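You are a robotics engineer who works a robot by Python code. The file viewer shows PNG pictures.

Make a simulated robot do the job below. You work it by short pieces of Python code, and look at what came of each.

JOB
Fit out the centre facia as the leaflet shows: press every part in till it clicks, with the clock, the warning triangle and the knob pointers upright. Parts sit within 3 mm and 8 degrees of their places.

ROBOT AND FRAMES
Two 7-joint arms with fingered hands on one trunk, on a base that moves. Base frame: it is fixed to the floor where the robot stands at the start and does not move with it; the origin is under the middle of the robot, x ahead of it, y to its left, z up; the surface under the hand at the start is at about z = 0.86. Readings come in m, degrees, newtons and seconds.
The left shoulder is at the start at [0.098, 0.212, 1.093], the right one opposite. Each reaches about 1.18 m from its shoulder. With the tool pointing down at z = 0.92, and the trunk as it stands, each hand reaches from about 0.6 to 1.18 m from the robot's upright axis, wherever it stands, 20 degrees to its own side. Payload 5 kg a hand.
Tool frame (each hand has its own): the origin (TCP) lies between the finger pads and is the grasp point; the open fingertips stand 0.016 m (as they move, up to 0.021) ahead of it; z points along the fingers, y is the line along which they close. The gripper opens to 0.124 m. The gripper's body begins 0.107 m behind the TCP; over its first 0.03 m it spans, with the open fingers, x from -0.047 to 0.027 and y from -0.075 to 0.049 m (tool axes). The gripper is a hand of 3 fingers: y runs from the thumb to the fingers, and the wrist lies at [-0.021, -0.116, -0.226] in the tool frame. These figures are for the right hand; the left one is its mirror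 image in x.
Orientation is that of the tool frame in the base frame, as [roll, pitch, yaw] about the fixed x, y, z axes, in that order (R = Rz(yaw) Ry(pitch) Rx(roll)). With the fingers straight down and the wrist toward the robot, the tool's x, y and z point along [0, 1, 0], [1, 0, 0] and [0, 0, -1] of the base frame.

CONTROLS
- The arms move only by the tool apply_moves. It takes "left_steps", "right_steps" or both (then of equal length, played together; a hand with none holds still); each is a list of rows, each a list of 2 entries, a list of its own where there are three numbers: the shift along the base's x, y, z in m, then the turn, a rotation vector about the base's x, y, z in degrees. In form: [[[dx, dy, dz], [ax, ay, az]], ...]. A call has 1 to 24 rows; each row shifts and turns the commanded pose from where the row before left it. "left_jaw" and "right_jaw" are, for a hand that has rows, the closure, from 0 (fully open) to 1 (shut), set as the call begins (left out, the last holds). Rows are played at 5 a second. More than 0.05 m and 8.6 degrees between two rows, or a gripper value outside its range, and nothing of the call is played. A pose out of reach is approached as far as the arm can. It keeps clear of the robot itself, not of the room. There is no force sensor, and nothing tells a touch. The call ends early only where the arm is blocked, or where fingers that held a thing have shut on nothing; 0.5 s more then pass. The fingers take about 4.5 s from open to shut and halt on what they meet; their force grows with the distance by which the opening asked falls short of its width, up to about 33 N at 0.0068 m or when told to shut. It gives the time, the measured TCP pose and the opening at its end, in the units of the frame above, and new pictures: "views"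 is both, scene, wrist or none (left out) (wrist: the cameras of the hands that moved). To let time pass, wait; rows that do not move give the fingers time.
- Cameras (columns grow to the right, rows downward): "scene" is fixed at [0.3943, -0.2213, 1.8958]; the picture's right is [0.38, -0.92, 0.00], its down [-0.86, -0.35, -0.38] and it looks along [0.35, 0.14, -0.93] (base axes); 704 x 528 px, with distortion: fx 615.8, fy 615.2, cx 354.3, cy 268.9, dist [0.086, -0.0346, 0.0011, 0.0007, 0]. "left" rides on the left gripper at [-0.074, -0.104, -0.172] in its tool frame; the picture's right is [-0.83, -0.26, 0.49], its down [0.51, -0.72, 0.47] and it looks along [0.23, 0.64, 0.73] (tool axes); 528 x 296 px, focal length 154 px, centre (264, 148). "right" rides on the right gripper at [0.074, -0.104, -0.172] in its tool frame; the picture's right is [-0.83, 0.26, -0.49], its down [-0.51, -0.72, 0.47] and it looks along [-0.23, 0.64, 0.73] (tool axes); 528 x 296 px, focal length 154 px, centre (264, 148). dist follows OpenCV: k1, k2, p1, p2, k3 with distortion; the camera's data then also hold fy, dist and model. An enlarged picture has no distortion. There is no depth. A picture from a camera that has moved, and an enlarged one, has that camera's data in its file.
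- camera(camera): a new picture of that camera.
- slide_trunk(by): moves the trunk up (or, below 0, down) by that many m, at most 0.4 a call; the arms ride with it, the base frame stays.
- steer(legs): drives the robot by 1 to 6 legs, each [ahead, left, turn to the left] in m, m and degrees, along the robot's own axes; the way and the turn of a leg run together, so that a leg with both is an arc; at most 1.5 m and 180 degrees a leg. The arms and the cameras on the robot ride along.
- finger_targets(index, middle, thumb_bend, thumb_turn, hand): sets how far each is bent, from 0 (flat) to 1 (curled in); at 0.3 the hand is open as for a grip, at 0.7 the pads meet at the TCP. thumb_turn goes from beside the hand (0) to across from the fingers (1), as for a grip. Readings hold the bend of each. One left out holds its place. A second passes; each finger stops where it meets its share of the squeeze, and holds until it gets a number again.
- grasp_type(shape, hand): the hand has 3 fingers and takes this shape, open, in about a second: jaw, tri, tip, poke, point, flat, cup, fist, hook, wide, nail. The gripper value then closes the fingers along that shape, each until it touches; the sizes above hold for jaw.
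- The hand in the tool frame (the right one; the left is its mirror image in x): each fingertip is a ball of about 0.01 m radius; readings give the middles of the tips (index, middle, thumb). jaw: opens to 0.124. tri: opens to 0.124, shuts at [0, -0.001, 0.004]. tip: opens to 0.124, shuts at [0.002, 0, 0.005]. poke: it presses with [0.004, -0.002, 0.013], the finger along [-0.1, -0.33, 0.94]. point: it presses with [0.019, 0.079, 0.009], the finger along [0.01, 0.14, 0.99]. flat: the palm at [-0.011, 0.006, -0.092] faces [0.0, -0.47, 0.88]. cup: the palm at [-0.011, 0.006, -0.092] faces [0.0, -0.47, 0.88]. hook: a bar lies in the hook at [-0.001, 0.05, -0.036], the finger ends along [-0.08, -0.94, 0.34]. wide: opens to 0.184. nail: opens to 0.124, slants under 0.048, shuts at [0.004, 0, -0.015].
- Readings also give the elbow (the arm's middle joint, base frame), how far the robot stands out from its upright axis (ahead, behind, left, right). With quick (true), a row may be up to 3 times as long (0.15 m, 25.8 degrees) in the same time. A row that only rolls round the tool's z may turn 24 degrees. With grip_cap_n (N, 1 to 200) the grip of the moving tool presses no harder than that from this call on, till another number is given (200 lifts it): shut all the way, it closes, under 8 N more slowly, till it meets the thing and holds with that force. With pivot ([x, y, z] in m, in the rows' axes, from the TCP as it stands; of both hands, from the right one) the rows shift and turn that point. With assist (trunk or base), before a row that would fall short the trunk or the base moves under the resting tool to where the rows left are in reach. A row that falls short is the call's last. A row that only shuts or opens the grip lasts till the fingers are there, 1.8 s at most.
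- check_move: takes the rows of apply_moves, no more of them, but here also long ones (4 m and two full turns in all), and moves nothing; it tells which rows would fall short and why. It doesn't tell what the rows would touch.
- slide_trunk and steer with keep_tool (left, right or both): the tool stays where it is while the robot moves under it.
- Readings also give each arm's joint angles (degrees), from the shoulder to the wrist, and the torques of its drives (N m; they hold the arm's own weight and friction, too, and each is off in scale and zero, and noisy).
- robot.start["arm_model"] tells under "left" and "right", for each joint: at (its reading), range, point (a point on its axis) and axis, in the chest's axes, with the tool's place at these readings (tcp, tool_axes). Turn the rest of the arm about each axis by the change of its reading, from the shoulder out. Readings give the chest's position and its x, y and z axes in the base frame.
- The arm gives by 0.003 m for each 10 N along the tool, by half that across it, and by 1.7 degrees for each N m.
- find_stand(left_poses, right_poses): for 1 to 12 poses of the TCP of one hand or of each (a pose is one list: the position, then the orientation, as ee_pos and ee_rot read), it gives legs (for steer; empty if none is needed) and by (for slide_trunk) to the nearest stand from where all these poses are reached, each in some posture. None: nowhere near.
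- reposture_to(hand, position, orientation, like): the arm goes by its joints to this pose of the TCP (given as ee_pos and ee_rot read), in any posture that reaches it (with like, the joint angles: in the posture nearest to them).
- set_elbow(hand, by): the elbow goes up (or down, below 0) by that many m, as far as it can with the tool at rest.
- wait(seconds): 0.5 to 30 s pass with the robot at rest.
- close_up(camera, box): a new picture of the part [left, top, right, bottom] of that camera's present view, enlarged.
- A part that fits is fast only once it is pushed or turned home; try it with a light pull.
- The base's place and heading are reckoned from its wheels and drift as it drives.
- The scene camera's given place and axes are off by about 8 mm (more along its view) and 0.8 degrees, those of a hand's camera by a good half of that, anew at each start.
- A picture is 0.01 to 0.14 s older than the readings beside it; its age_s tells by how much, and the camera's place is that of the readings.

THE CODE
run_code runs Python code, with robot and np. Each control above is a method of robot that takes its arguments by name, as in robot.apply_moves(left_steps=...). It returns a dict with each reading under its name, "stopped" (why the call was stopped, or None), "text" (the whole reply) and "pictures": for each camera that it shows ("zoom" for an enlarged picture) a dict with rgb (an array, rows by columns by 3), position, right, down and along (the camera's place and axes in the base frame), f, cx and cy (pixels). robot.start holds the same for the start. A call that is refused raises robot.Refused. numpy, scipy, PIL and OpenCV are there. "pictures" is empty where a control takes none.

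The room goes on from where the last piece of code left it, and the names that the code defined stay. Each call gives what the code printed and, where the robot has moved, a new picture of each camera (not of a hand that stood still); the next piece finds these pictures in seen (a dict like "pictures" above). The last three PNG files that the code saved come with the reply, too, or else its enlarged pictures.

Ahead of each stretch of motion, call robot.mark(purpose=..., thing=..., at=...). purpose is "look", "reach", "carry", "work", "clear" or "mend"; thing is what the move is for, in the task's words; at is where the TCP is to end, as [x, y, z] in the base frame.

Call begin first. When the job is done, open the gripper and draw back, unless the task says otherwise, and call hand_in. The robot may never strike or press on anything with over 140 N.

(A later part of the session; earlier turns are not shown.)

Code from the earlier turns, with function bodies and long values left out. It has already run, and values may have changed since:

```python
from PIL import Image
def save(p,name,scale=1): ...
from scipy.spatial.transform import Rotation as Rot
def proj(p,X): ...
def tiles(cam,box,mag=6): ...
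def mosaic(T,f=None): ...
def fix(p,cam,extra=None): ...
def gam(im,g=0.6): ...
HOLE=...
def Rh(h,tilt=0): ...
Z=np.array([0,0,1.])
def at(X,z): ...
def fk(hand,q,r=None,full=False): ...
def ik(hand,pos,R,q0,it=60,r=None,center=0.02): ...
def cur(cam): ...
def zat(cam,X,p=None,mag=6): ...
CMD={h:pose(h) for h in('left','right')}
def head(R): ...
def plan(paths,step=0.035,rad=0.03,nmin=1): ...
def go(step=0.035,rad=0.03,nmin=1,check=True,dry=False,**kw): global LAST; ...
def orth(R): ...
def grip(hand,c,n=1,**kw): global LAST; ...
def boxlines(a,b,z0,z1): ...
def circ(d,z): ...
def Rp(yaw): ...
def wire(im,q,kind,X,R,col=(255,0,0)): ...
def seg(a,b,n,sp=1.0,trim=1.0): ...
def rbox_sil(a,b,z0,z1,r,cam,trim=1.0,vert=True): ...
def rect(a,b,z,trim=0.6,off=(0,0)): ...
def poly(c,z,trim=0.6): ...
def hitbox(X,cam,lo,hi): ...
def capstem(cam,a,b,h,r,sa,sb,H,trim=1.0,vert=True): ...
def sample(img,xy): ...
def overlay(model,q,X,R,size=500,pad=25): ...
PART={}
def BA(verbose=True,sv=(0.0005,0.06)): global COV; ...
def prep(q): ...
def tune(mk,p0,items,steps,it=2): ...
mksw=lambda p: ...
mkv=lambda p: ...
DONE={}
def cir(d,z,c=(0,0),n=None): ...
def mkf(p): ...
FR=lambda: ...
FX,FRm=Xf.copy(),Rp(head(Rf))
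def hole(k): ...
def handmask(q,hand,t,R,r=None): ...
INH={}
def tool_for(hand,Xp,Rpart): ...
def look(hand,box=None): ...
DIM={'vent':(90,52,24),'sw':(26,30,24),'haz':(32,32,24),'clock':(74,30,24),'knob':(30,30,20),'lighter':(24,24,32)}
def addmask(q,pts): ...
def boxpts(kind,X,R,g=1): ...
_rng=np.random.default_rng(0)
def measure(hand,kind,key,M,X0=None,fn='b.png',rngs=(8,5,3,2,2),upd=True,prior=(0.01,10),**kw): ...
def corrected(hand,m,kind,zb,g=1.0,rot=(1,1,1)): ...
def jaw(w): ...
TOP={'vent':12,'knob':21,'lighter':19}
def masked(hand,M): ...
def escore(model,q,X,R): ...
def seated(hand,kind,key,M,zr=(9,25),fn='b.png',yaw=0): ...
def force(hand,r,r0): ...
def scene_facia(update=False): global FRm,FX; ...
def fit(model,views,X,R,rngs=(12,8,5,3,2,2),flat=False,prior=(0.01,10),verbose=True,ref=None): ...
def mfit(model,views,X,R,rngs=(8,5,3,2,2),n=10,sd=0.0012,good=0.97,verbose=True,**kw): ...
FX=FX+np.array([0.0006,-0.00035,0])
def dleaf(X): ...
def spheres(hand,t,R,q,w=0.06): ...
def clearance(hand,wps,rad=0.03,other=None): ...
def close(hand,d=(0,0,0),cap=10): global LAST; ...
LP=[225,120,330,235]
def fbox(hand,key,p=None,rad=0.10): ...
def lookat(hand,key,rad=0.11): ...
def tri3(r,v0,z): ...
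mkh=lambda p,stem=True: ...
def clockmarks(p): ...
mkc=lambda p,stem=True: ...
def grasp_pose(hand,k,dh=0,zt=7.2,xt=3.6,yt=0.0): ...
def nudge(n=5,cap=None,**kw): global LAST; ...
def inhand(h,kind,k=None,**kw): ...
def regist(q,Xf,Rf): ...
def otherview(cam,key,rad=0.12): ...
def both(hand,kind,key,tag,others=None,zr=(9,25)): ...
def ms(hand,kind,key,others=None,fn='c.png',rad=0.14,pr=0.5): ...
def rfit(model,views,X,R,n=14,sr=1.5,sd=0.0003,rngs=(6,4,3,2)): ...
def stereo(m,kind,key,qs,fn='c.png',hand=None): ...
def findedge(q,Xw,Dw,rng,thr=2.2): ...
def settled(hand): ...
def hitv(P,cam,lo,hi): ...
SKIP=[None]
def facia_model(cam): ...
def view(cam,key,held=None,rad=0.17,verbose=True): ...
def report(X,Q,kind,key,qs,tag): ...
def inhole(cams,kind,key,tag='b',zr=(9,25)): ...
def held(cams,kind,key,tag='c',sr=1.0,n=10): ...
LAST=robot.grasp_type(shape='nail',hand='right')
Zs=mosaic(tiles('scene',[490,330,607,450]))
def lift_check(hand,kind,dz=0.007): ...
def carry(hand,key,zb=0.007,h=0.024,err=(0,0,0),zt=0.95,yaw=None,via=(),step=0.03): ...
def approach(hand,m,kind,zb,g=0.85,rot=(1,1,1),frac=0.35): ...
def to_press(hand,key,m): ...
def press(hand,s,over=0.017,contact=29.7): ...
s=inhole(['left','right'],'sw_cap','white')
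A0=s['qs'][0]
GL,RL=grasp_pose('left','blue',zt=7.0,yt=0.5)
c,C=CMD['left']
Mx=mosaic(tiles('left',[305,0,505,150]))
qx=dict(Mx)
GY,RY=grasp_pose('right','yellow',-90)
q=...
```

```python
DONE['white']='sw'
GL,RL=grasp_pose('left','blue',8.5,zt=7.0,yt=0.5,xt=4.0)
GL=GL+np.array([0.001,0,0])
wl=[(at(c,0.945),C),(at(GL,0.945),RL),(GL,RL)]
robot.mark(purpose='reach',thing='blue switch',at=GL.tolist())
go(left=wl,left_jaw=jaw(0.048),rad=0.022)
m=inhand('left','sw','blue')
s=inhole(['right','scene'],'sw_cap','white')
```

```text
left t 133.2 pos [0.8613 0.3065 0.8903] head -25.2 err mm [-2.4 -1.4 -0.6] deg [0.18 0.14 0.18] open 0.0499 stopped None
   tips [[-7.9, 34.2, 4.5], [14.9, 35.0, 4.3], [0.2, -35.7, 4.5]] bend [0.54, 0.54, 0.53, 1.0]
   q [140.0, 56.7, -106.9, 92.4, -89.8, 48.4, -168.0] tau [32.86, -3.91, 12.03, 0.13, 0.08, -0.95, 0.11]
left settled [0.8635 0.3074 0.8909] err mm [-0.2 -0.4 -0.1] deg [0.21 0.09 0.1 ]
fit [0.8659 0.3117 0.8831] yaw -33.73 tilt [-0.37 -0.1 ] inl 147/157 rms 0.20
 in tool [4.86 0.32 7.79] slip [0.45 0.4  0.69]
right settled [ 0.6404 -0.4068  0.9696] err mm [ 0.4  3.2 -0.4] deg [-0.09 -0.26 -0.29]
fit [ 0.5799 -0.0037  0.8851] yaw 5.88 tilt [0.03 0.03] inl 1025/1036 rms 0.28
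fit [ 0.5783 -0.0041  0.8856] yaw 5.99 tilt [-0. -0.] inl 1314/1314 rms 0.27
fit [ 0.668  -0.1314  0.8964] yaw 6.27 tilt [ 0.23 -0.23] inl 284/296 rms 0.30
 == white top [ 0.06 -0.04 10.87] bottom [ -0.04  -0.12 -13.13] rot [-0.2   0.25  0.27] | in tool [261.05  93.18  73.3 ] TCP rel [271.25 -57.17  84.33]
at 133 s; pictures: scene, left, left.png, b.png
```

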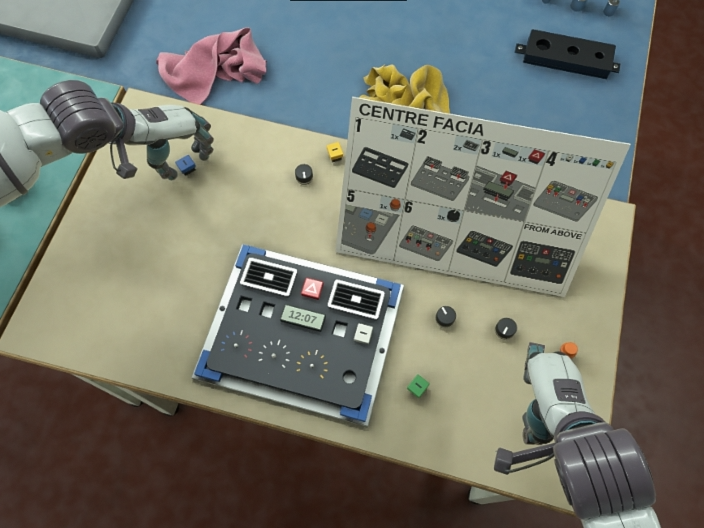

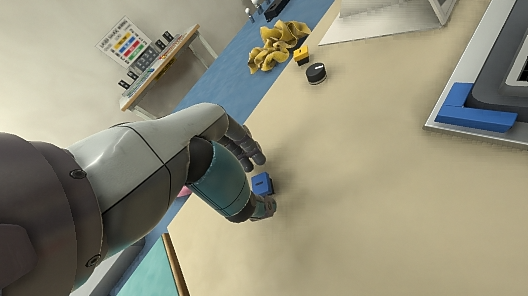

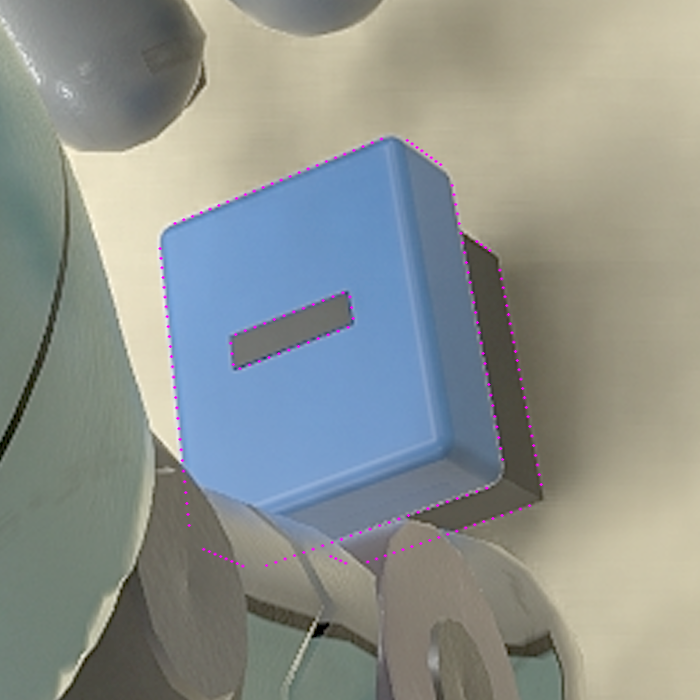

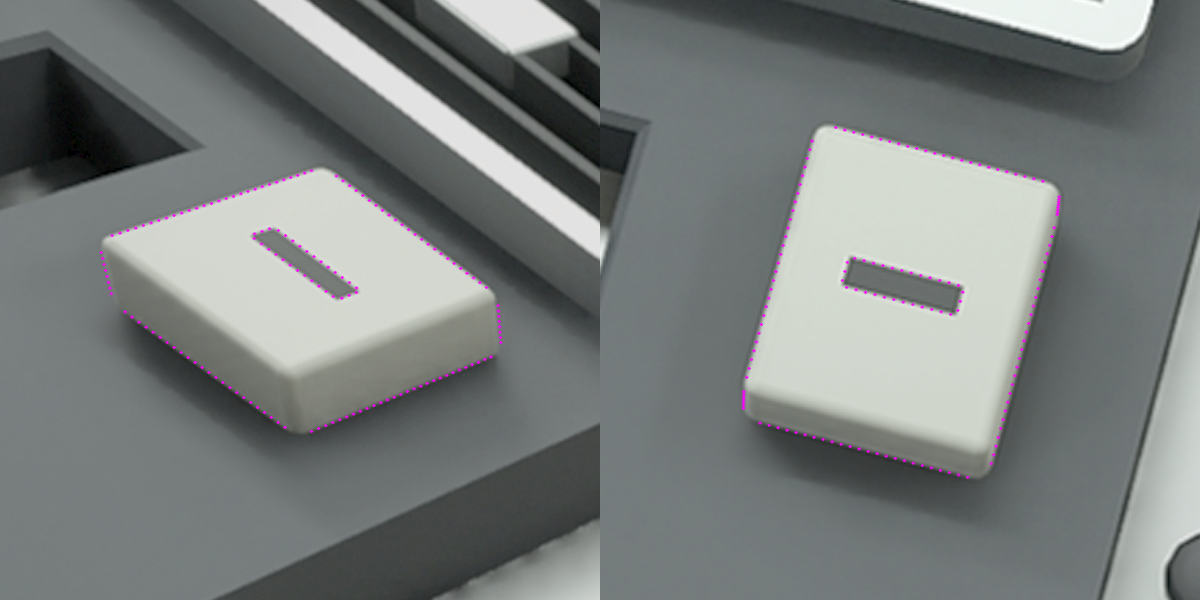

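```python
nudge(left=(0,0,0.7),left_jaw=1,cap=10,n=7)
settled('left'); M=look('left',LP)[0]; q,t,R=masked('left',M); x,Q=INH['left']
X,Q=rfit('sw',[q],t+R@x,Rot.from_euler('z',3,degrees=True).as_matrix()@R@Q,n=14,sr=1.5,sd=0.001,rngs=(10,6,4,2)); INH['left']=(R.T@(X-t),R.T@Q); print(INH['left'][0]*1e3,head(Q)-head(R))
Image.fromarray(overlay('sw',q,X,Q,700,50)).save('a.png')
```

```text
left t 135.7 pos [0.8626 0.3059 0.8903] head -25.2 err mm [-1.1 -2.   0.1] deg [0.18 0.14 0.18] open 0.0251 stopped None
   tips [[-8.7, 19.0, 5.4], [16.2, 22.4, 4.9], [0.7, -25.9, 3.1]] bend [0.64, 0.62, 0.6, 1.0]
   q [139.9, 56.7, -106.9, 92.4, -89.9, 48.3, -167.9] tau [32.25, -3.53, 13.32, -1.72, 0.05, -0.96, 0.1]
left settled [0.8634 0.3077 0.8898] err mm [-0.3 -0.1 -0.4] deg [0.25 0.08 0.12]
  starts [110, 110, 110, 110, 110, 110, 110, 110, 109, 109, 98, 98, 84, 52]
fit [0.8658 0.3123 0.8833] yaw -31.23 tilt [-0.48  0.31] inl 108/121 rms 0.18
[5.1601 0.2179 6.5355] -5.968041318545229
at 136 s; pictures: scene, left, a.png
```

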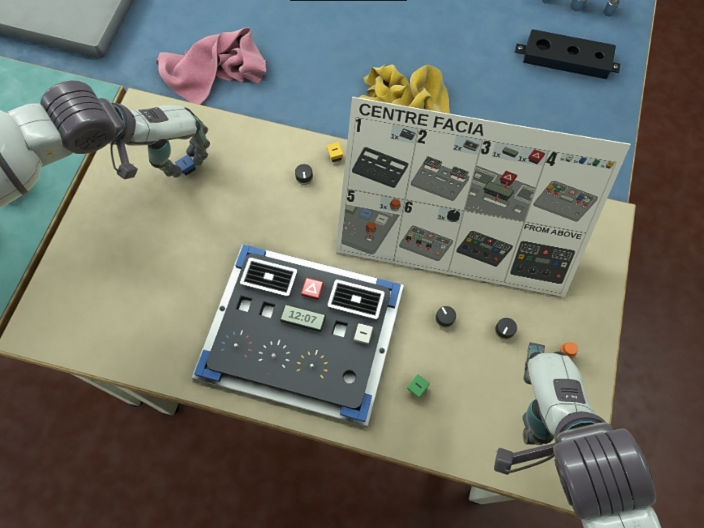

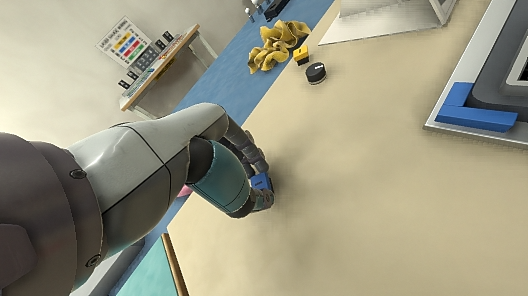

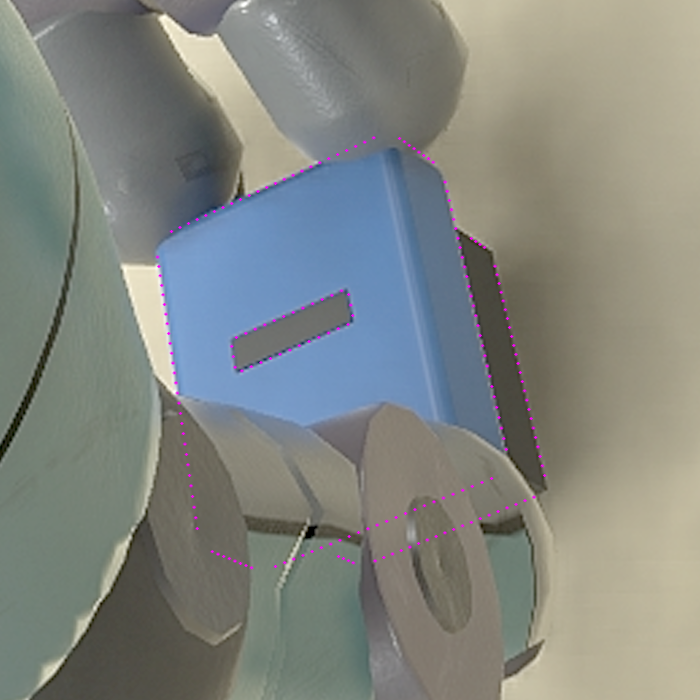

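```python
robot.mark(purpose='carry',thing='blue switch',at=tool_for('left',hole('blue')+Z*.02,FRm)[0].tolist())
assert lift_check('left','sw')
r0=carry('left','blue',err=(1.0,-0.7,-0.5))
m=held(['left','right'],'sw','blue')
```

```text
left t 136.5 pos [0.8616 0.3054 0.8972] head -25.2 err mm [-2.1 -2.5 -0. ] deg [0.18 0.14 0.18] open 0.0251 stopped None
   tips [[-8.7, 19.0, 5.4], [16.2, 22.4, 4.9], [0.7, -25.9, 3.1]] bend [0.64, 0.62, 0.6, 1.0]
   q [140.2, 56.8, -106.5, 92.3, -89.5, 49.0, -168.1] tau [31.91, -3.34, 12.54, -0.86, 0.07, -0.92, 0.02]
left settled [0.8628 0.3075 0.8973] err mm [-0.9 -0.4  0. ] deg [0.15 0.14 0.17]
fit [0.8652 0.3121 0.8906] yaw -31.18 tilt [-0.52  0.45] inl 109/122 rms 0.18
 in tool [5.2  0.27 6.64] slip [0.04 0.06 0.1 ]
moved in hand 0.12 mm 0.10 deg
clearance leaflet (np.float64(0.066), 0, 433) other arm (np.float64(0.125), (9, 9), 578) end q [ 142.   20.  -99.  116. -112.   92.  -72.] e 0.0000
left t 140.9 pos [ 0.663  -0.0948  0.9248] head 11.8 err mm [-2.2 -1.1  1.1] deg [-0.02 -0.26 -0.16] open 0.0251 stopped None
   tips [[-8.7, 19.0, 5.4], [16.2, 22.4, 4.9], [0.7, -25.9, 3.1]] bend [0.64, 0.62, 0.6, 1.0]
   q [148.1, 18.6, -105.1, 116.0, -108.9, 85.7, -69.6] tau [31.54, 2.56, 11.1, -1.8, -0.67, 0.09, -0.29]
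left settled [ 0.6627 -0.0946  0.9237] err mm [-2.5 -1.   0.1] deg [ 0.01 -0.04 -0.2 ]
fit [ 0.5777 -0.0033  0.8863] yaw 6.04 tilt [ 0.1  -0.05] inl 670/701 rms 0.29
fit [ 0.5799 -0.0037  0.8852] yaw 5.89 tilt [0.03 0.02] inl 759/813 rms 0.31
  starts [221, 221, 221, 221, 221, 221, 221, 221, 220, 220]
fit [ 0.662  -0.0903  0.9169] yaw 5.77 tilt [0.01 0.63] inl 220/281 rms 0.33
 == blue top [ 0.57 -1.71 31.32] bottom [ 0.83 -1.74  7.32] rot [-0.07 -0.62 -0.23] | in tool [5.17 0.04 6.29] TCP rel [ 5.73 -1.15 37.59]
    in-hand change [-0.03 -0.24 -0.35] [ 0.26 -0.55 -0.  ] arm err uvz [ 1.51 -2.22 -0.52]
at 141 s; pictures: scene, left, left.png, c.png
```

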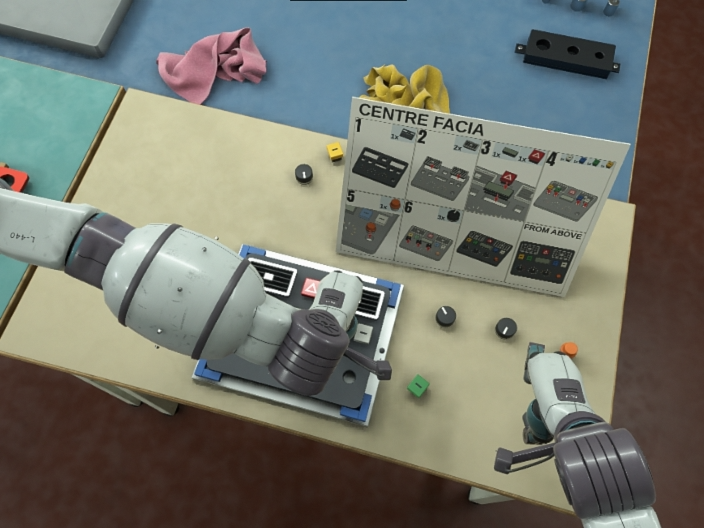

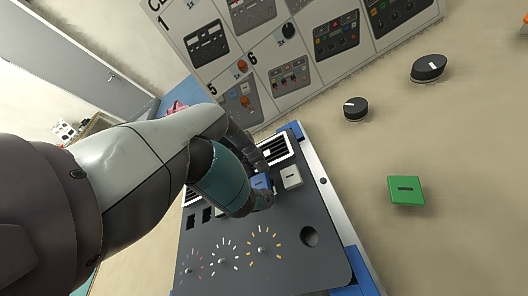

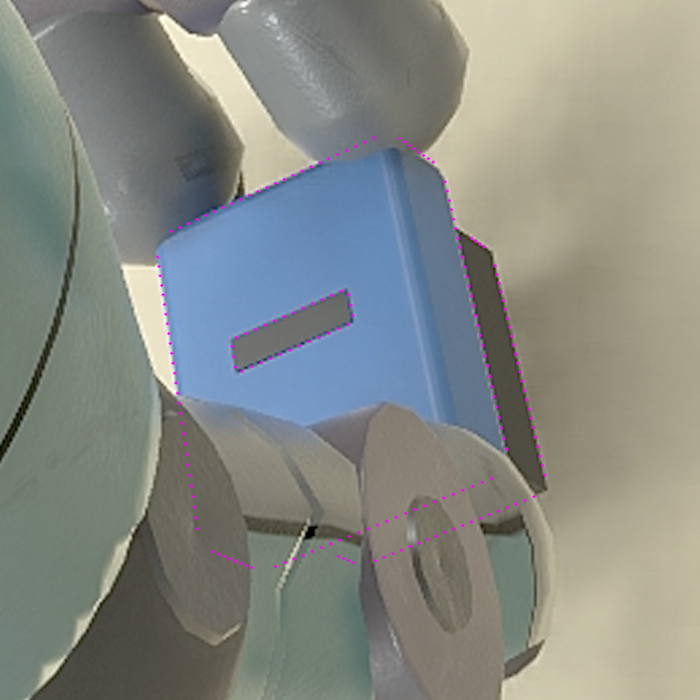

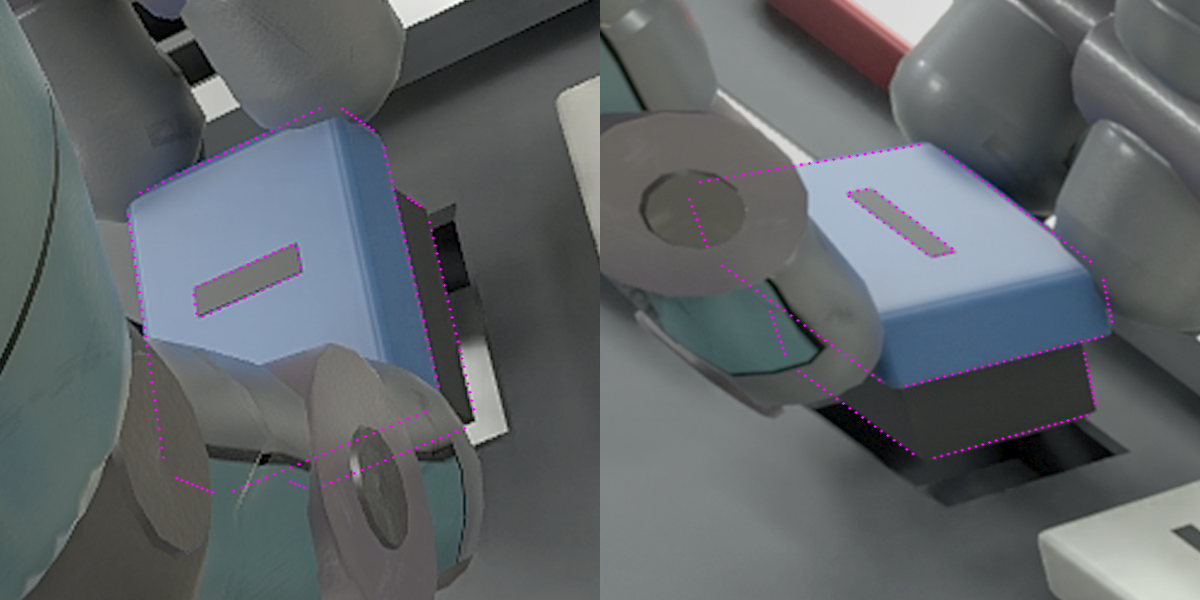

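```python
def insert(hand,cams,kind,key,m,depth,g=0.6,rot=(0,0,0)):
    r1=approach(hand,m,kind,1.2,g,rot); m=held(cams,kind,key)
    if np.abs(m['bot'][:2]).max()>0.75 or np.abs(m['rv']).max()>1.6 or m['bot'][2]<0.1: print('NOT YET'); return m,False
    return enter(hand,cams,kind,key,m,depth)
def enter(hand,cams,kind,key,m,depth,g=0.6):
    r1=LAST; r=approach(hand,m,kind,-2.0,g,(0,0,0),0.15); F=force(hand,r,r1); m=held(cams,kind+'_cap',key,n=4,sr=.5)
    if not(m['bot'][2]<-1.2 and F[2]>-2.8): print('CAUGHT?'); return m,False
    r=approach(hand,m,kind,depth,0.01,(0,0,0),0.15); force(hand,r,r1); m=held(cams,kind+'_cap',key,n=4,sr=.5); return m,True
m,ok=insert('left',['left','right'],'sw','blue',m,-5.0)
```

```text
left t 142.0 pos [ 0.6639 -0.094   0.9173] head 11.7 err mm [-2.3 -0.9 -0.2] deg [ 0.14 -0.02 -0.26] open 0.0251 stopped None
   tips [[-8.7, 19.0, 5.4], [16.2, 22.4, 4.9], [0.7, -25.9, 3.1]] bend [0.64, 0.62, 0.6, 1.0]
   q [147.5, 18.6, -105.5, 116.0, -109.7, 85.5, -69.5] tau [32.24, 2.12, 10.23, -2.19, -0.76, 0.2, -0.04]
left settled [ 0.6649 -0.0929  0.9155] err mm [-1.2  0.2 -2. ] deg [ 0.03 -0.03 -0.16]
fit [ 0.5785 -0.0023  0.8852] yaw 6.14 tilt [ 0.14 -0.07] inl 653/689 rms 0.29
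fit [ 0.5799 -0.0036  0.8851] yaw 5.89 tilt [0.04 0.03] inl 742/771 rms 0.29
  starts [208, 208, 208, 207, 205, 205, 204, 203, 203, 203]
fit [ 0.6633 -0.0899  0.91  ] yaw 5.45 tilt [-0.06  0.75] inl 207/278 rms 0.32
 == blue top [ 0.23 -0.41 24.51] bottom [ 0.55 -0.42  0.51] rot [-0.01 -0.75 -0.55] | in tool [ 5.13 -0.02  6.15] TCP rel [ 5.35  0.19 30.64]
    in-hand change [-0.03 -0.05 -0.14] [-0.02 -0.13  0.26] arm err uvz [ 1.62 -1.92 -1.35]
left t 143.1 pos [ 0.6659 -0.0925  0.9147] head 11.7 err mm [-0.5  0.2 -0.3] deg [ 0.14 -0.02 -0.26] open 0.0247 stopped None
   tips [[-7.4, 19.2, 5.4], [16.2, 22.4, 4.9], [-0.3, -26.2, 3.9]] bend [0.64, 0.62, 0.6, 1.0]
   q [147.3, 18.7, -105.6, 115.9, -109.9, 85.3, -69.5] tau [32.68, 2.7, 10.47, -2.34, -0.87, 0.28, 0.06]
   force on world N [0.3 0.2 0.7]
left settled [ 0.6658 -0.0929  0.9142] err mm [-0.5 -0.2 -0.8] deg [-0.13 -0.   -0.28]
fit [ 0.5783 -0.0027  0.886 ] yaw 6.04 tilt [0.12 0.05] inl 644/688 rms 0.29
fit [ 0.58   -0.0036  0.8851] yaw 5.88 tilt [0.03 0.03] inl 738/772 rms 0.29
  starts [168, 168, 168, 167]
fit [ 0.6644 -0.0894  0.9078] yaw 7.38 tilt [2.31 0.42] inl 168/203 rms 0.33
 == blue top [-0.09  0.74 22.27] bottom [-0.01 -0.24 -1.71] rot [-2.34 -0.15  1.39] | in tool [ 5.01 -0.15  6.08] TCP rel [ 4.89  1.46 28.33]
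    in-hand change [-0.12 -0.13 -0.08] [ 2.22  0.85 -1.94] arm err uvz [ 1.5  -0.91 -1.15]
left t 144.1 pos [ 0.6646 -0.0934  0.9122] head 11.7 err mm [-1.8 -0.7  0.5] deg [ 0.14 -0.02 -0.26] open 0.0246 stopped None
   tips [[-7.4, 19.2, 5.4], [16.2, 22.4, 4.9], [-0.3, -26.2, 3.9]] bend [0.64, 0.62, 0.6, 1.0]
   q [147.1, 18.6, -105.8, 116.0, -110.2, 85.3, -69.3] tau [32.04, 2.3, 11.26, -2.19, -0.76, 0.29, 0.06]
   force on world N [-0.4  0.1  1.1]
left settled [ 0.6648 -0.094   0.9098] err mm [-1.5 -1.3 -1.9] deg [-0.09 -0.01 -0.39]
fit [ 0.5779 -0.0035  0.8847] yaw 5.91 tilt [0.12 0.02] inl 631/673 rms 0.29
fit [ 0.5777 -0.0057  0.8863] yaw 5.58 tilt [-0.4  0.4] inl 478/621 rms 0.36
  starts [138, 138, 136, 136]
fit [ 0.6644 -0.0892  0.904 ] yaw 8.07 tilt [2.41 0.71] inl 137/177 rms 0.31
 == blue top [-0.32  0.79 18.46] bottom [-0.13 -0.24 -5.52] rot [-2.48 -0.41  2.08] | in tool [5.34 0.3  6.81] TCP rel [ 5.04  1.11 25.25]
    in-hand change [0.33 0.45 0.73] [ 0.17 -0.24 -0.67] arm err uvz [ 1.64 -1.26 -0.94]
at 144 s; pictures: scene, left, c.png
```

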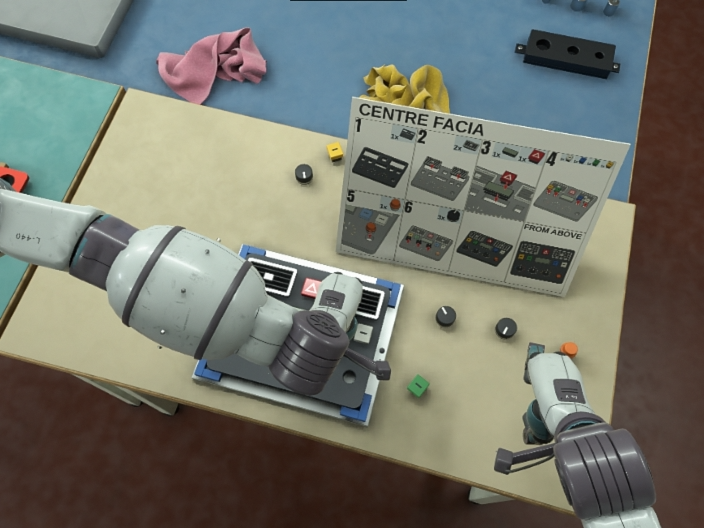

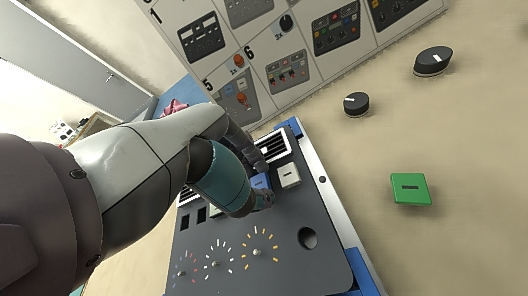

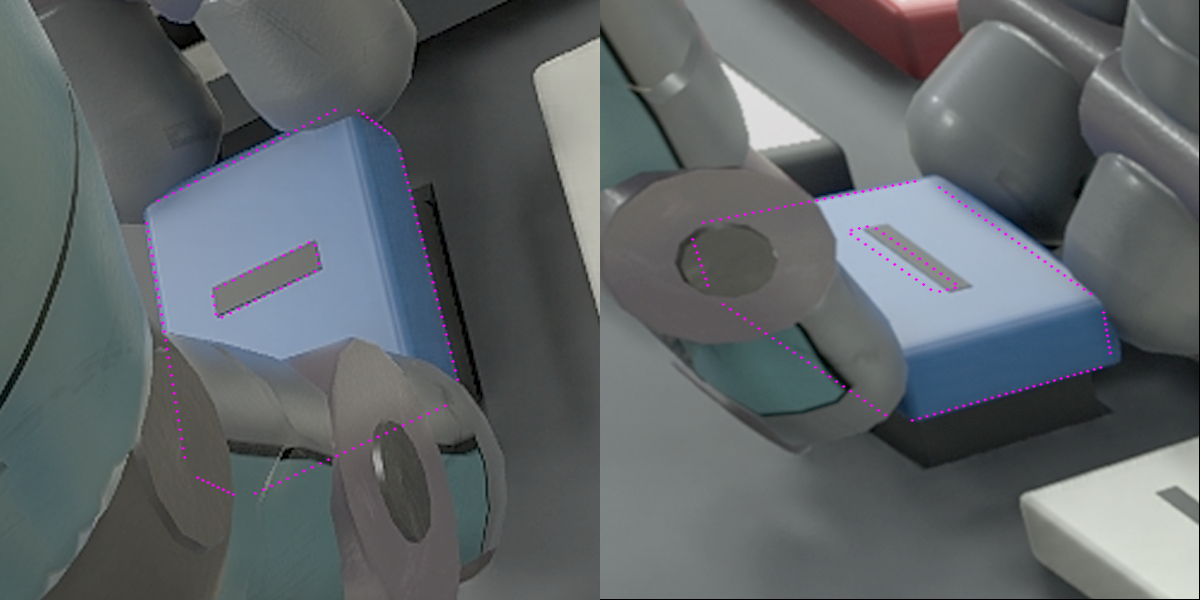

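```python
SEED={}
_view=view
def view(cam,key,held=None,rad=0.17,verbose=True):
    p=cur(cam); q=fix(p,cam); g=np.array([[u,v,z] for u in np.linspace(-107,163,28) for v in np.linspace(-48,172,23) for z in(0,38)])
    g=g[np.linalg.norm(g[:,:2]-HOLE[key],axis=1)<np.where(g[:,2]>0,45,rad*1e3)]; P=FX+g@FRm.T/1e3; P=P[(P-q['position'])@q['along']>0.05]; u=proj(q,P)
    H_,W_=p['rgb'].shape[:2]; u=u[(u[:,0]>-10)&(u[:,0]<W_+10)&(u[:,1]>-10)&(u[:,1]<H_+10)]
    M=mosaic(tiles(cam,[u[:,0].min()-4,u[:,1].min()-4,u[:,0].max()+4,u[:,1].max()+4])); t=R=None
    if cam=='scene': q=fix(M,cam); q['mask']=np.zeros(q['rgb'].shape[:2],np.uint8)
    else: q,t,R=masked(cam,M)
    prep(q); q2=dict(q); q2['mask']=q['mask'].copy()
    addmask(q2,proj(q,hole(key)+np.array([[i*17,j*17,z] for i in(-1,1) for j in(-1,1) for z in(0,held or 11)])@FRm.T/1e3))
    SKIP[0]=key; pr=([.002,.002,.00002],[.003,.003,1]) if cam=='scene' else (0.001,0.1); best=None
    for i in range(14):
        X0,R0=SEED.get(cam,(FX,FRm)) if i<2 else (FX+_rng.normal(size=3)*0.001*(i>2),FRm)
        a,b=fit('facia',[q2],X0,R0,(4,3,2) if i==0 else (9,6,4,3,2) if i%2 else (6,4,3,2),prior=pr,ref=(FX,FRm),verbose=False); sc=fit.inl.sum()
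        if best is None or sc>best[0]: best=(sc,a,b,len(fit.inl))
        if best[0]/max(best[3],1)>0.92: break
    Xf,Rf=fit('facia',[q2],best[1],best[2],(2,2),prior=pr,ref=(FX,FRm),verbose=verbose); SEED[cam]=(Xf,Rf)
    k=regist(q,Xf,Rf)
    if t is not None: A=FRm@Rf.T; k['tool']=(FX+A@(t-Xf),A@R)
    return k
robot.mark(purpose='work',thing='blue switch',at=(hole('blue')+Z*.027-FRm[:,1]*.027).tolist())
grip('left',jaw(0.031))
r0=to_press('left','blue',m)
s=inhole(['left','right'],'sw_cap','blue','a')
assert s['top'][2]<13.5 and abs(s['tcp'][0]-3.6)<2.2
up0=press('left',s,0.019)
s=inhole(['left','right'],'sw_cap','blue')
```

```text
left t 145.3 pos [ 0.6642 -0.0936  0.9127] head 11.7 err mm [-2.2 -0.9  1. ] deg [ 0.14 -0.02 -0.26] open 0.0327 stopped None
   tips [[-8.0, 22.6, 4.8], [15.9, 25.5, 3.6], [-1.4, -29.6, 3.4]] bend [0.62, 0.6, 0.58, 1.0]
   q [147.1, 18.6, -105.8, 116.0, -110.2, 85.3, -69.3] tau [31.71, 1.91, 9.99, -3.33, -0.84, 0.35, 0.14]
left t 146.8 pos [ 0.6377 -0.0952  0.9218] head 6.0 err mm [-0.6 -1.   0.8] deg [-0.09 -0.11  0.  ] open 0.0309 stopped None
   tips [[-8.1, 24.8, 5.5], [15.8, 25.3, 4.9], [0.1, -27.1, 3.8]] bend [0.6, 0.6, 0.6, 1.0]
   q [148.5, 20.0, -105.2, 120.6, -111.2, 83.6, -70.9] tau [31.13, 1.69, 10.53, -1.02, -0.67, 0.23, -0.06]
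left settled [ 0.6383 -0.0944  0.9221] err mm [ 0.  -0.2  1.2] deg [ 0.    0.04 -0.09]
fit [ 0.5785 -0.003   0.8878] yaw 6.06 tilt [ 0.13 -0.11] inl 597/623 rms 0.28
fit [ 0.58   -0.0036  0.885 ] yaw 5.88 tilt [0.04 0.03] inl 824/862 rms 0.29
fit [ 0.6637 -0.0892  0.8975] yaw 5.08 tilt [-0.98  1.05] inl 203/243 rms 0.29
 == blue top [-0.38  0.08 11.97] bottom [  0.1    0.44 -12.02] rot [ 0.88 -1.14 -0.92] | in tool [ 3.62 26.29 22.71] TCP rel [  3.12 -26.25  34.65]
left t 148.8 pos [ 0.6383 -0.0941  0.9139] head 6.3 err mm [ 0.   0.1 16.9] deg [-0.19 -1.93  0.31] open 0.0325 stopped None
   tips [[-8.5, 23.9, 3.5], [14.9, 23.9, 4.6], [0.1, -27.1, 3.8]] bend [0.61, 0.61, 0.6, 1.0]
   q [147.7, 19.7, -106.0, 121.3, -114.1, 83.9, -69.2] tau [16.97, -2.55, 0.72, 1.88, 2.33, -1.16, -0.36]
   force on world N [  0.   -2.9 -25.3]
left settled [ 0.6402 -0.0935  0.9124] err mm [ 2.   0.7 15.4] deg [-0.28 -1.83  0.16]
fit [ 0.579  -0.0026  0.8861] yaw 6.11 tilt [ 0.09 -0.06] inl 589/630 rms 0.27
fit [ 0.5804 -0.0037  0.8842] yaw 5.85 tilt [-0.    0.07] inl 786/833 rms 0.29
fit [ 0.6636 -0.0897  0.8965] yaw 5.06 tilt [-1.17  0.63] inl 170/209 rms 0.29
 == blue top [ 0.09 -0.09 10.97] bottom [  0.4    0.37 -13.02] rot [ 1.1  -0.74 -0.94] | in tool [ 2.97 24.22 16.37] TCP rel [  2.93 -24.83  26.57]
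at 149 s; pictures: scene, left, a.png, b.png
```

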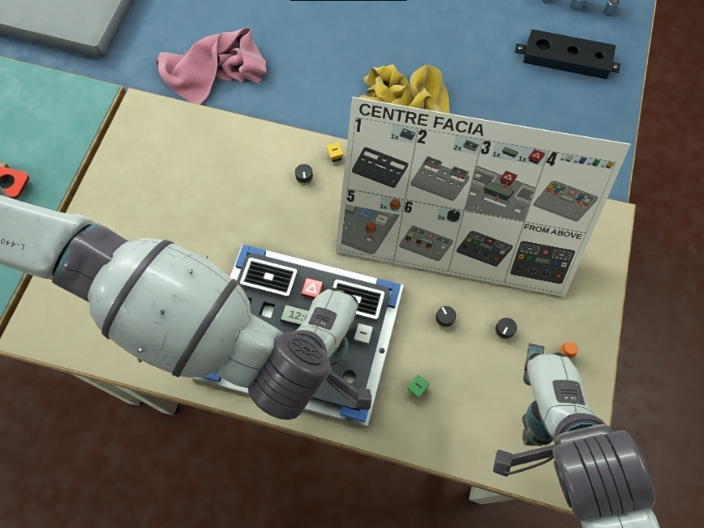

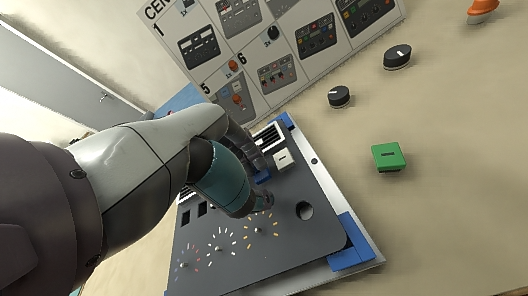

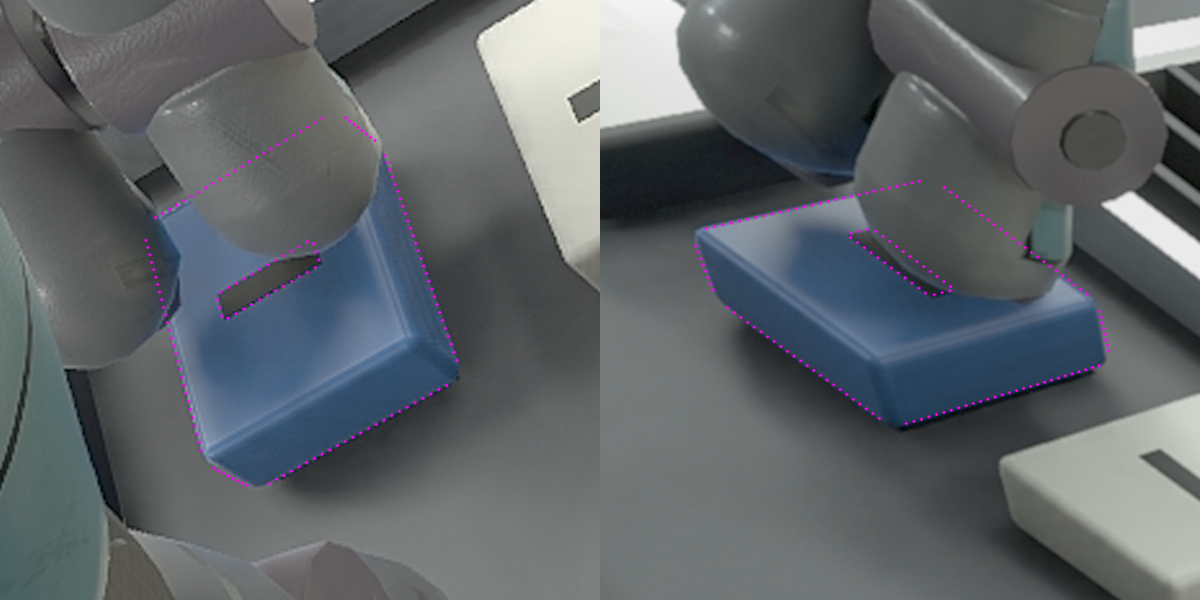

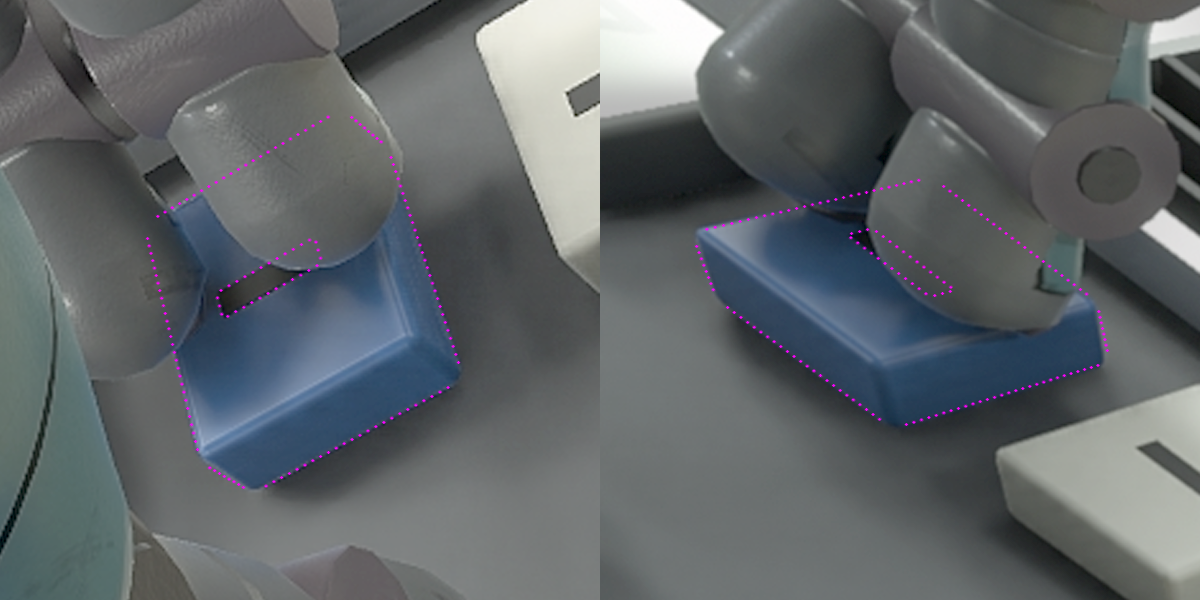

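```python
DONE['blue']='sw'
c,C=CMD['left']; cr,CR=CMD['right']
WL=np.array([0.68,0.41,0.96])
GR,RR=grasp_pose('right','green',0,zt=-7.0,xt=-4.0,yt=-1.5)
wl=[(at(c,0.95),C),(WL,Rh(-33))]
clearance('left',wl)
robot.mark(purpose='clear',thing='blue switch',at=WL.tolist())
go(left=wl,right=[(at(GR,0.935),RR),(at(GR,0.895),RR)],left_jaw=jaw(0.05),right_jaw=jaw(0.036),rad=0.025)
s=inhole(['right','scene'],'sw_cap','blue','a')
m=inhand('right','sw','green')
Zs=zat('scene',PART['green'][0]); Image.fromarray(gam(Zs['rgb'])).save('b.png')
```

```text
clearance leaflet (np.float64(0.111), 1, 0) other arm (np.float64(0.127), (9, 9), 41) end q [ 138.   81.  -92.  111.  -83.   62. -172.] e 0.0584
CHECK: left hand would fall short: row 16, 17, 18 (row 16: joint 7 at its end (1 is at the shoulder); short by 0.004 m and 0.0 degrees; another posture of the arm reaches the last pose; with assist the robot looks for a place from which the rows are in reach)
left fingertips at the last pose, as now bent (base frame): [[0.694, 0.389, 0.957], [0.707, 0.41, 0.957], [0.656, 0.425, 0.957]]
right fingertips at the last pose, as now bent (base frame): [[0.65, -0.257, 0.909], [0.614, -0.262, 0.951], [0.593, -0.239, 0.911]]
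Traceback (most recent call last):
  File "code99", line 9, in <module>
    go(left=wl,right=[(at(GR,0.935),RR),(at(GR,0.895),RR)],left_jaw=jaw(0.05),right_jaw=jaw(0.036),rad=0.025)
    ~~^^^^^^^^^^^^^^^^^^^^^^^^^^^^^^^^^^^^^^^^^^^^^^^^^^^^^^^^^^^^^^^^^^^^^^^^^^^^^^^^^^^^^^^^^^^^^^^^^^^^^^^
  File "code17", line 43, in go
    if dry or 'fall short' in t: print('CHECK:',t); assert dry,'not moved'; return rows
                                                           ^^^
AssertionError: not moved
at 149 s; pictures: scene
```

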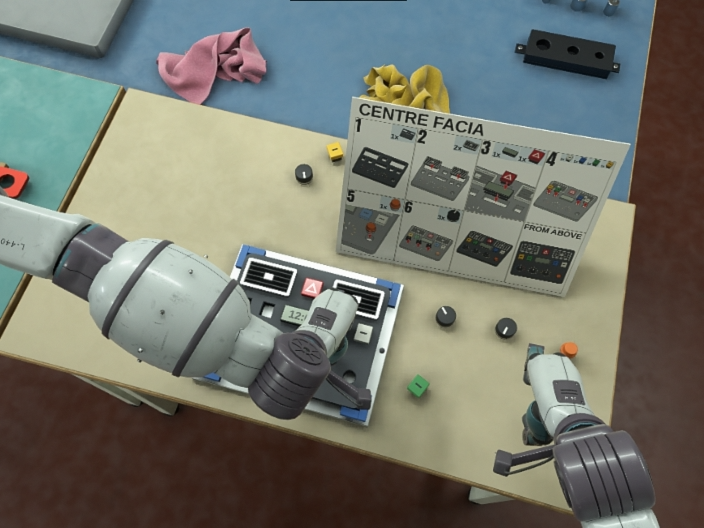

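```python
import inspect
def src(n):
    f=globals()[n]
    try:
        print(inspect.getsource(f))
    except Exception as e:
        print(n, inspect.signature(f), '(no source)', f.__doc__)
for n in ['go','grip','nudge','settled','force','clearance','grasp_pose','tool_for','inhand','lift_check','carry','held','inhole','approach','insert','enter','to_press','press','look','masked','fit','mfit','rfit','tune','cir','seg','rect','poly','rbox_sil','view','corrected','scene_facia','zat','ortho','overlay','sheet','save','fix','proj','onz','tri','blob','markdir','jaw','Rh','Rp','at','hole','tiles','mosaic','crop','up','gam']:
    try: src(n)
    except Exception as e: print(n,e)
print(CMD); print(PART.keys()); print(DIM); print(TOP); print(HOLE); print(DONE)
```

```text
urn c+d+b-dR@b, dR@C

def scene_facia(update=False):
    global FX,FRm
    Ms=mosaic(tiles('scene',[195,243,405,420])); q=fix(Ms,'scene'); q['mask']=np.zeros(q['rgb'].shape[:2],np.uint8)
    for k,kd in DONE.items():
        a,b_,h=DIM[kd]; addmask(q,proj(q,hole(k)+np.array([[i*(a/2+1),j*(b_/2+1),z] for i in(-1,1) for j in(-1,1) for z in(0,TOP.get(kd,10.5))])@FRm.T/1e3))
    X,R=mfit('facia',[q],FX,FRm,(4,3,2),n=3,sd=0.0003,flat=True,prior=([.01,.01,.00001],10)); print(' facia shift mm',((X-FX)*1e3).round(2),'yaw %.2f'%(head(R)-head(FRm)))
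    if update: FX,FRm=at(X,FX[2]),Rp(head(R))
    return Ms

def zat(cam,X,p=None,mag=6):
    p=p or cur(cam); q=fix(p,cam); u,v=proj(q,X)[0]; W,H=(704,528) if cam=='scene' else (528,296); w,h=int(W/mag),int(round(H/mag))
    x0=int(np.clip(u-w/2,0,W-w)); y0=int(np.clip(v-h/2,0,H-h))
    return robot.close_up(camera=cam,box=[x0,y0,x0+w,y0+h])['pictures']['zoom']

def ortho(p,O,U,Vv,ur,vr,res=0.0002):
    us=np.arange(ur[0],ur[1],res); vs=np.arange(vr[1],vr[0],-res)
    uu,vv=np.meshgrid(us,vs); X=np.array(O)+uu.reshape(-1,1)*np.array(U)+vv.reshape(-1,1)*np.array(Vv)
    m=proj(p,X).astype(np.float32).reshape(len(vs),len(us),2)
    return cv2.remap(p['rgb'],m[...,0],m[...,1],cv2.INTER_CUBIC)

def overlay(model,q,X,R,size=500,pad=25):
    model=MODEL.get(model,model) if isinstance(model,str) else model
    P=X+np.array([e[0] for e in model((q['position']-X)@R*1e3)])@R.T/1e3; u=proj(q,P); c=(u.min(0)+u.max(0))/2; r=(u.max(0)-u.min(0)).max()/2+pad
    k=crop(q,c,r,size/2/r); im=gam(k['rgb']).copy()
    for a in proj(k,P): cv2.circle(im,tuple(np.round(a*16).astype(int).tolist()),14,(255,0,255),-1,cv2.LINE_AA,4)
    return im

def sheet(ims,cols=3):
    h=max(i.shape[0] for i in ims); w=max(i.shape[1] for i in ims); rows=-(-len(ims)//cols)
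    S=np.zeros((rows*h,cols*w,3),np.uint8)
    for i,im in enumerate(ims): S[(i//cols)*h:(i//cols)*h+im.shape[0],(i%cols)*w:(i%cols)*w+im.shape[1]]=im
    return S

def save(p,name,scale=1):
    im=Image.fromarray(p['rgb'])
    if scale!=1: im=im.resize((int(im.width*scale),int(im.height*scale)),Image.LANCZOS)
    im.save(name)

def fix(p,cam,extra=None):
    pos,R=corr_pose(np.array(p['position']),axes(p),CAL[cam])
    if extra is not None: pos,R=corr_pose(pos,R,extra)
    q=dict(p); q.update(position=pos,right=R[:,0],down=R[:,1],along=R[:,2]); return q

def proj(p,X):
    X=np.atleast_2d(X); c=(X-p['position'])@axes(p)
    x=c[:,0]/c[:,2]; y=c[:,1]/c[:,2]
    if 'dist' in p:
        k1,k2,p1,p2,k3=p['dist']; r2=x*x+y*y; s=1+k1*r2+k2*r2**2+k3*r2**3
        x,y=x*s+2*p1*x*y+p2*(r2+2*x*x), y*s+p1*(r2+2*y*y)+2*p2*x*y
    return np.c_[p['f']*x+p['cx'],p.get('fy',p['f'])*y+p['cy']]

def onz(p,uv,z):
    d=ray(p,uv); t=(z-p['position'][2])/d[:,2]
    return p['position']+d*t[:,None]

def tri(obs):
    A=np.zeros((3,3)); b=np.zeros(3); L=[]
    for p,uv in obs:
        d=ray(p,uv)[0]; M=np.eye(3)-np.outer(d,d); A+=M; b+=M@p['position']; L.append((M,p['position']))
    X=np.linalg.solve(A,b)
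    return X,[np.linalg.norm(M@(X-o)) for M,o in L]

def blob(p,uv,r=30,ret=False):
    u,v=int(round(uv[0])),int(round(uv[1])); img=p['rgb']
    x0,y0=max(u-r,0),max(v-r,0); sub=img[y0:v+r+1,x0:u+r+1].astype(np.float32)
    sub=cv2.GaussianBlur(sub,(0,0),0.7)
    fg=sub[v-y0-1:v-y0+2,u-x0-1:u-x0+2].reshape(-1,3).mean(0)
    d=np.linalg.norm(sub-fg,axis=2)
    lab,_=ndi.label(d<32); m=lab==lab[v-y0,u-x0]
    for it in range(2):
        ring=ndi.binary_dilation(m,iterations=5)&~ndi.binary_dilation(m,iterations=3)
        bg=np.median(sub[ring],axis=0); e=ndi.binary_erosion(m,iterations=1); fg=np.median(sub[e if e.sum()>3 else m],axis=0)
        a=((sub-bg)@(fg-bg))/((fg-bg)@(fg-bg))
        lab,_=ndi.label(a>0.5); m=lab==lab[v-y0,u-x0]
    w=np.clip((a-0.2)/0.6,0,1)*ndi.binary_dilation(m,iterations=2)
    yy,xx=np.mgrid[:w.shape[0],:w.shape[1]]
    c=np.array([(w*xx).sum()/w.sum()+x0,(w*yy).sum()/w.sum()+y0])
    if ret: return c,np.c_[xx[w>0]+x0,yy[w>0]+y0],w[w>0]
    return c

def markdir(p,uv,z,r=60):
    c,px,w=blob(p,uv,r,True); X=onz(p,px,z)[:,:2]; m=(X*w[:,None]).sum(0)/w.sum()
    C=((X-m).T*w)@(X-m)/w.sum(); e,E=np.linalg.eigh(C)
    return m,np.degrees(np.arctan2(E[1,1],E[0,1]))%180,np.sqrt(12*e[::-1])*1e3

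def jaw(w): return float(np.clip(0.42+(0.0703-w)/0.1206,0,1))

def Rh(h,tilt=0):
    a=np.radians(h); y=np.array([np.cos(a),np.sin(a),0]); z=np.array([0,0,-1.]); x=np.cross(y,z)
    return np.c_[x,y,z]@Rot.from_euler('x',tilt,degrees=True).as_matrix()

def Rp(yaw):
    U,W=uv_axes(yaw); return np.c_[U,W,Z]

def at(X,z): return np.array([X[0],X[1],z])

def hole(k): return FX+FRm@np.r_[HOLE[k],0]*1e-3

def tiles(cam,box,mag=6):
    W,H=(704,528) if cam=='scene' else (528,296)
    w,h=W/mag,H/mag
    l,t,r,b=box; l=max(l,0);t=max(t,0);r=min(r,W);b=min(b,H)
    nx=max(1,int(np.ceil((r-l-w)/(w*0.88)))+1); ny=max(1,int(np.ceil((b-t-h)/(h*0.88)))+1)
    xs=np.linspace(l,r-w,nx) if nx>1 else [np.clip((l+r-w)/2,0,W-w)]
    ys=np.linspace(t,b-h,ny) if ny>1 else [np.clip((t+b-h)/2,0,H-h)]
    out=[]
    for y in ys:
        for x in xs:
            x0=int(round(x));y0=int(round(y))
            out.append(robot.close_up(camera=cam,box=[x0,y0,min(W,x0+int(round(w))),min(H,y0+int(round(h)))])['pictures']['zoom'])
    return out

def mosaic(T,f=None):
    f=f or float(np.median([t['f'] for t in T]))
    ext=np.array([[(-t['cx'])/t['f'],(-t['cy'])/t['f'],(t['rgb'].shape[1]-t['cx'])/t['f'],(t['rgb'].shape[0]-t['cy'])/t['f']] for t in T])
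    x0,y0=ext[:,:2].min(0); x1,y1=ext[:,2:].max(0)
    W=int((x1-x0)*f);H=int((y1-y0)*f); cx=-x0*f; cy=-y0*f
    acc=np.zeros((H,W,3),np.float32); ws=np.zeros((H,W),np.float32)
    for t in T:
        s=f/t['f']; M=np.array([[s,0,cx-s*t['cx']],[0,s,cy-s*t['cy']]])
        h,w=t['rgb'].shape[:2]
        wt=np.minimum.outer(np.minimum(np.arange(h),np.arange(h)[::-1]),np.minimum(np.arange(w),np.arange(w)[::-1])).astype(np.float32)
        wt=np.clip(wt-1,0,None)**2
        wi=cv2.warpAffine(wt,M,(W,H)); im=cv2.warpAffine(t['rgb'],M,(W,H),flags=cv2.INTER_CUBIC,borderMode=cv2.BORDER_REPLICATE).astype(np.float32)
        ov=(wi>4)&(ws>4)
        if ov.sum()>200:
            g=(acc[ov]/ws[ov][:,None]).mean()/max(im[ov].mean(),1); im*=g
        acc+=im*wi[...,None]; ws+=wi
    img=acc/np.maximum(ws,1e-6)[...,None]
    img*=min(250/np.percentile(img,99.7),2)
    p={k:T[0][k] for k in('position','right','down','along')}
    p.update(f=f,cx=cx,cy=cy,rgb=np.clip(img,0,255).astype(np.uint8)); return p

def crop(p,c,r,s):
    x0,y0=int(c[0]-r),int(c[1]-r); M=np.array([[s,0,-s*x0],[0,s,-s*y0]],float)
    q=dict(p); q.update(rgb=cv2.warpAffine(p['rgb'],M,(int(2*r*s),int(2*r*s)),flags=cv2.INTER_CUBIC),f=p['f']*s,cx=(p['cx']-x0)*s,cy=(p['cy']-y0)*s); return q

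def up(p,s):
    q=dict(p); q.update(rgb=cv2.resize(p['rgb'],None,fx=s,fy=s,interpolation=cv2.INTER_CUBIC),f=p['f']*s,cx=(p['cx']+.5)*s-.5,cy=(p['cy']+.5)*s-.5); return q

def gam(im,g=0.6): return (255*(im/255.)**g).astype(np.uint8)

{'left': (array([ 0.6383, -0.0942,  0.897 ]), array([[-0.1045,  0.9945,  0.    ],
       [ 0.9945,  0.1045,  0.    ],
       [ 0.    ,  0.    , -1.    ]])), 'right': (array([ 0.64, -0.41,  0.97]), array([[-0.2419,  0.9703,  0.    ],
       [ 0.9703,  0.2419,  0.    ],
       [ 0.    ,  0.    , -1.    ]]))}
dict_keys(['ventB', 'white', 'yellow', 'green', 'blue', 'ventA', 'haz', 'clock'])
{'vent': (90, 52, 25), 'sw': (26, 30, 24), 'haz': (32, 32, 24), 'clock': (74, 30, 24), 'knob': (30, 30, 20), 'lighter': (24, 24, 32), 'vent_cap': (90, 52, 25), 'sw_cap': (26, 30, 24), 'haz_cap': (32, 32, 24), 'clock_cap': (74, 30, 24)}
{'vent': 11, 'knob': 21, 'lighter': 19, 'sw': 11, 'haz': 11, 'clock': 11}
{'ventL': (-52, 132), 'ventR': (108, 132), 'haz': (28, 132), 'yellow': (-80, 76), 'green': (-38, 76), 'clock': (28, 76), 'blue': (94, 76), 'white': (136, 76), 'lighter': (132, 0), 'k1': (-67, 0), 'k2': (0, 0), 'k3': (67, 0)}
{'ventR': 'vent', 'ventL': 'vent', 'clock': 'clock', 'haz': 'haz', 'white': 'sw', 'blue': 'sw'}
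at 149 s; pictures: none, as the robot has not moved
```

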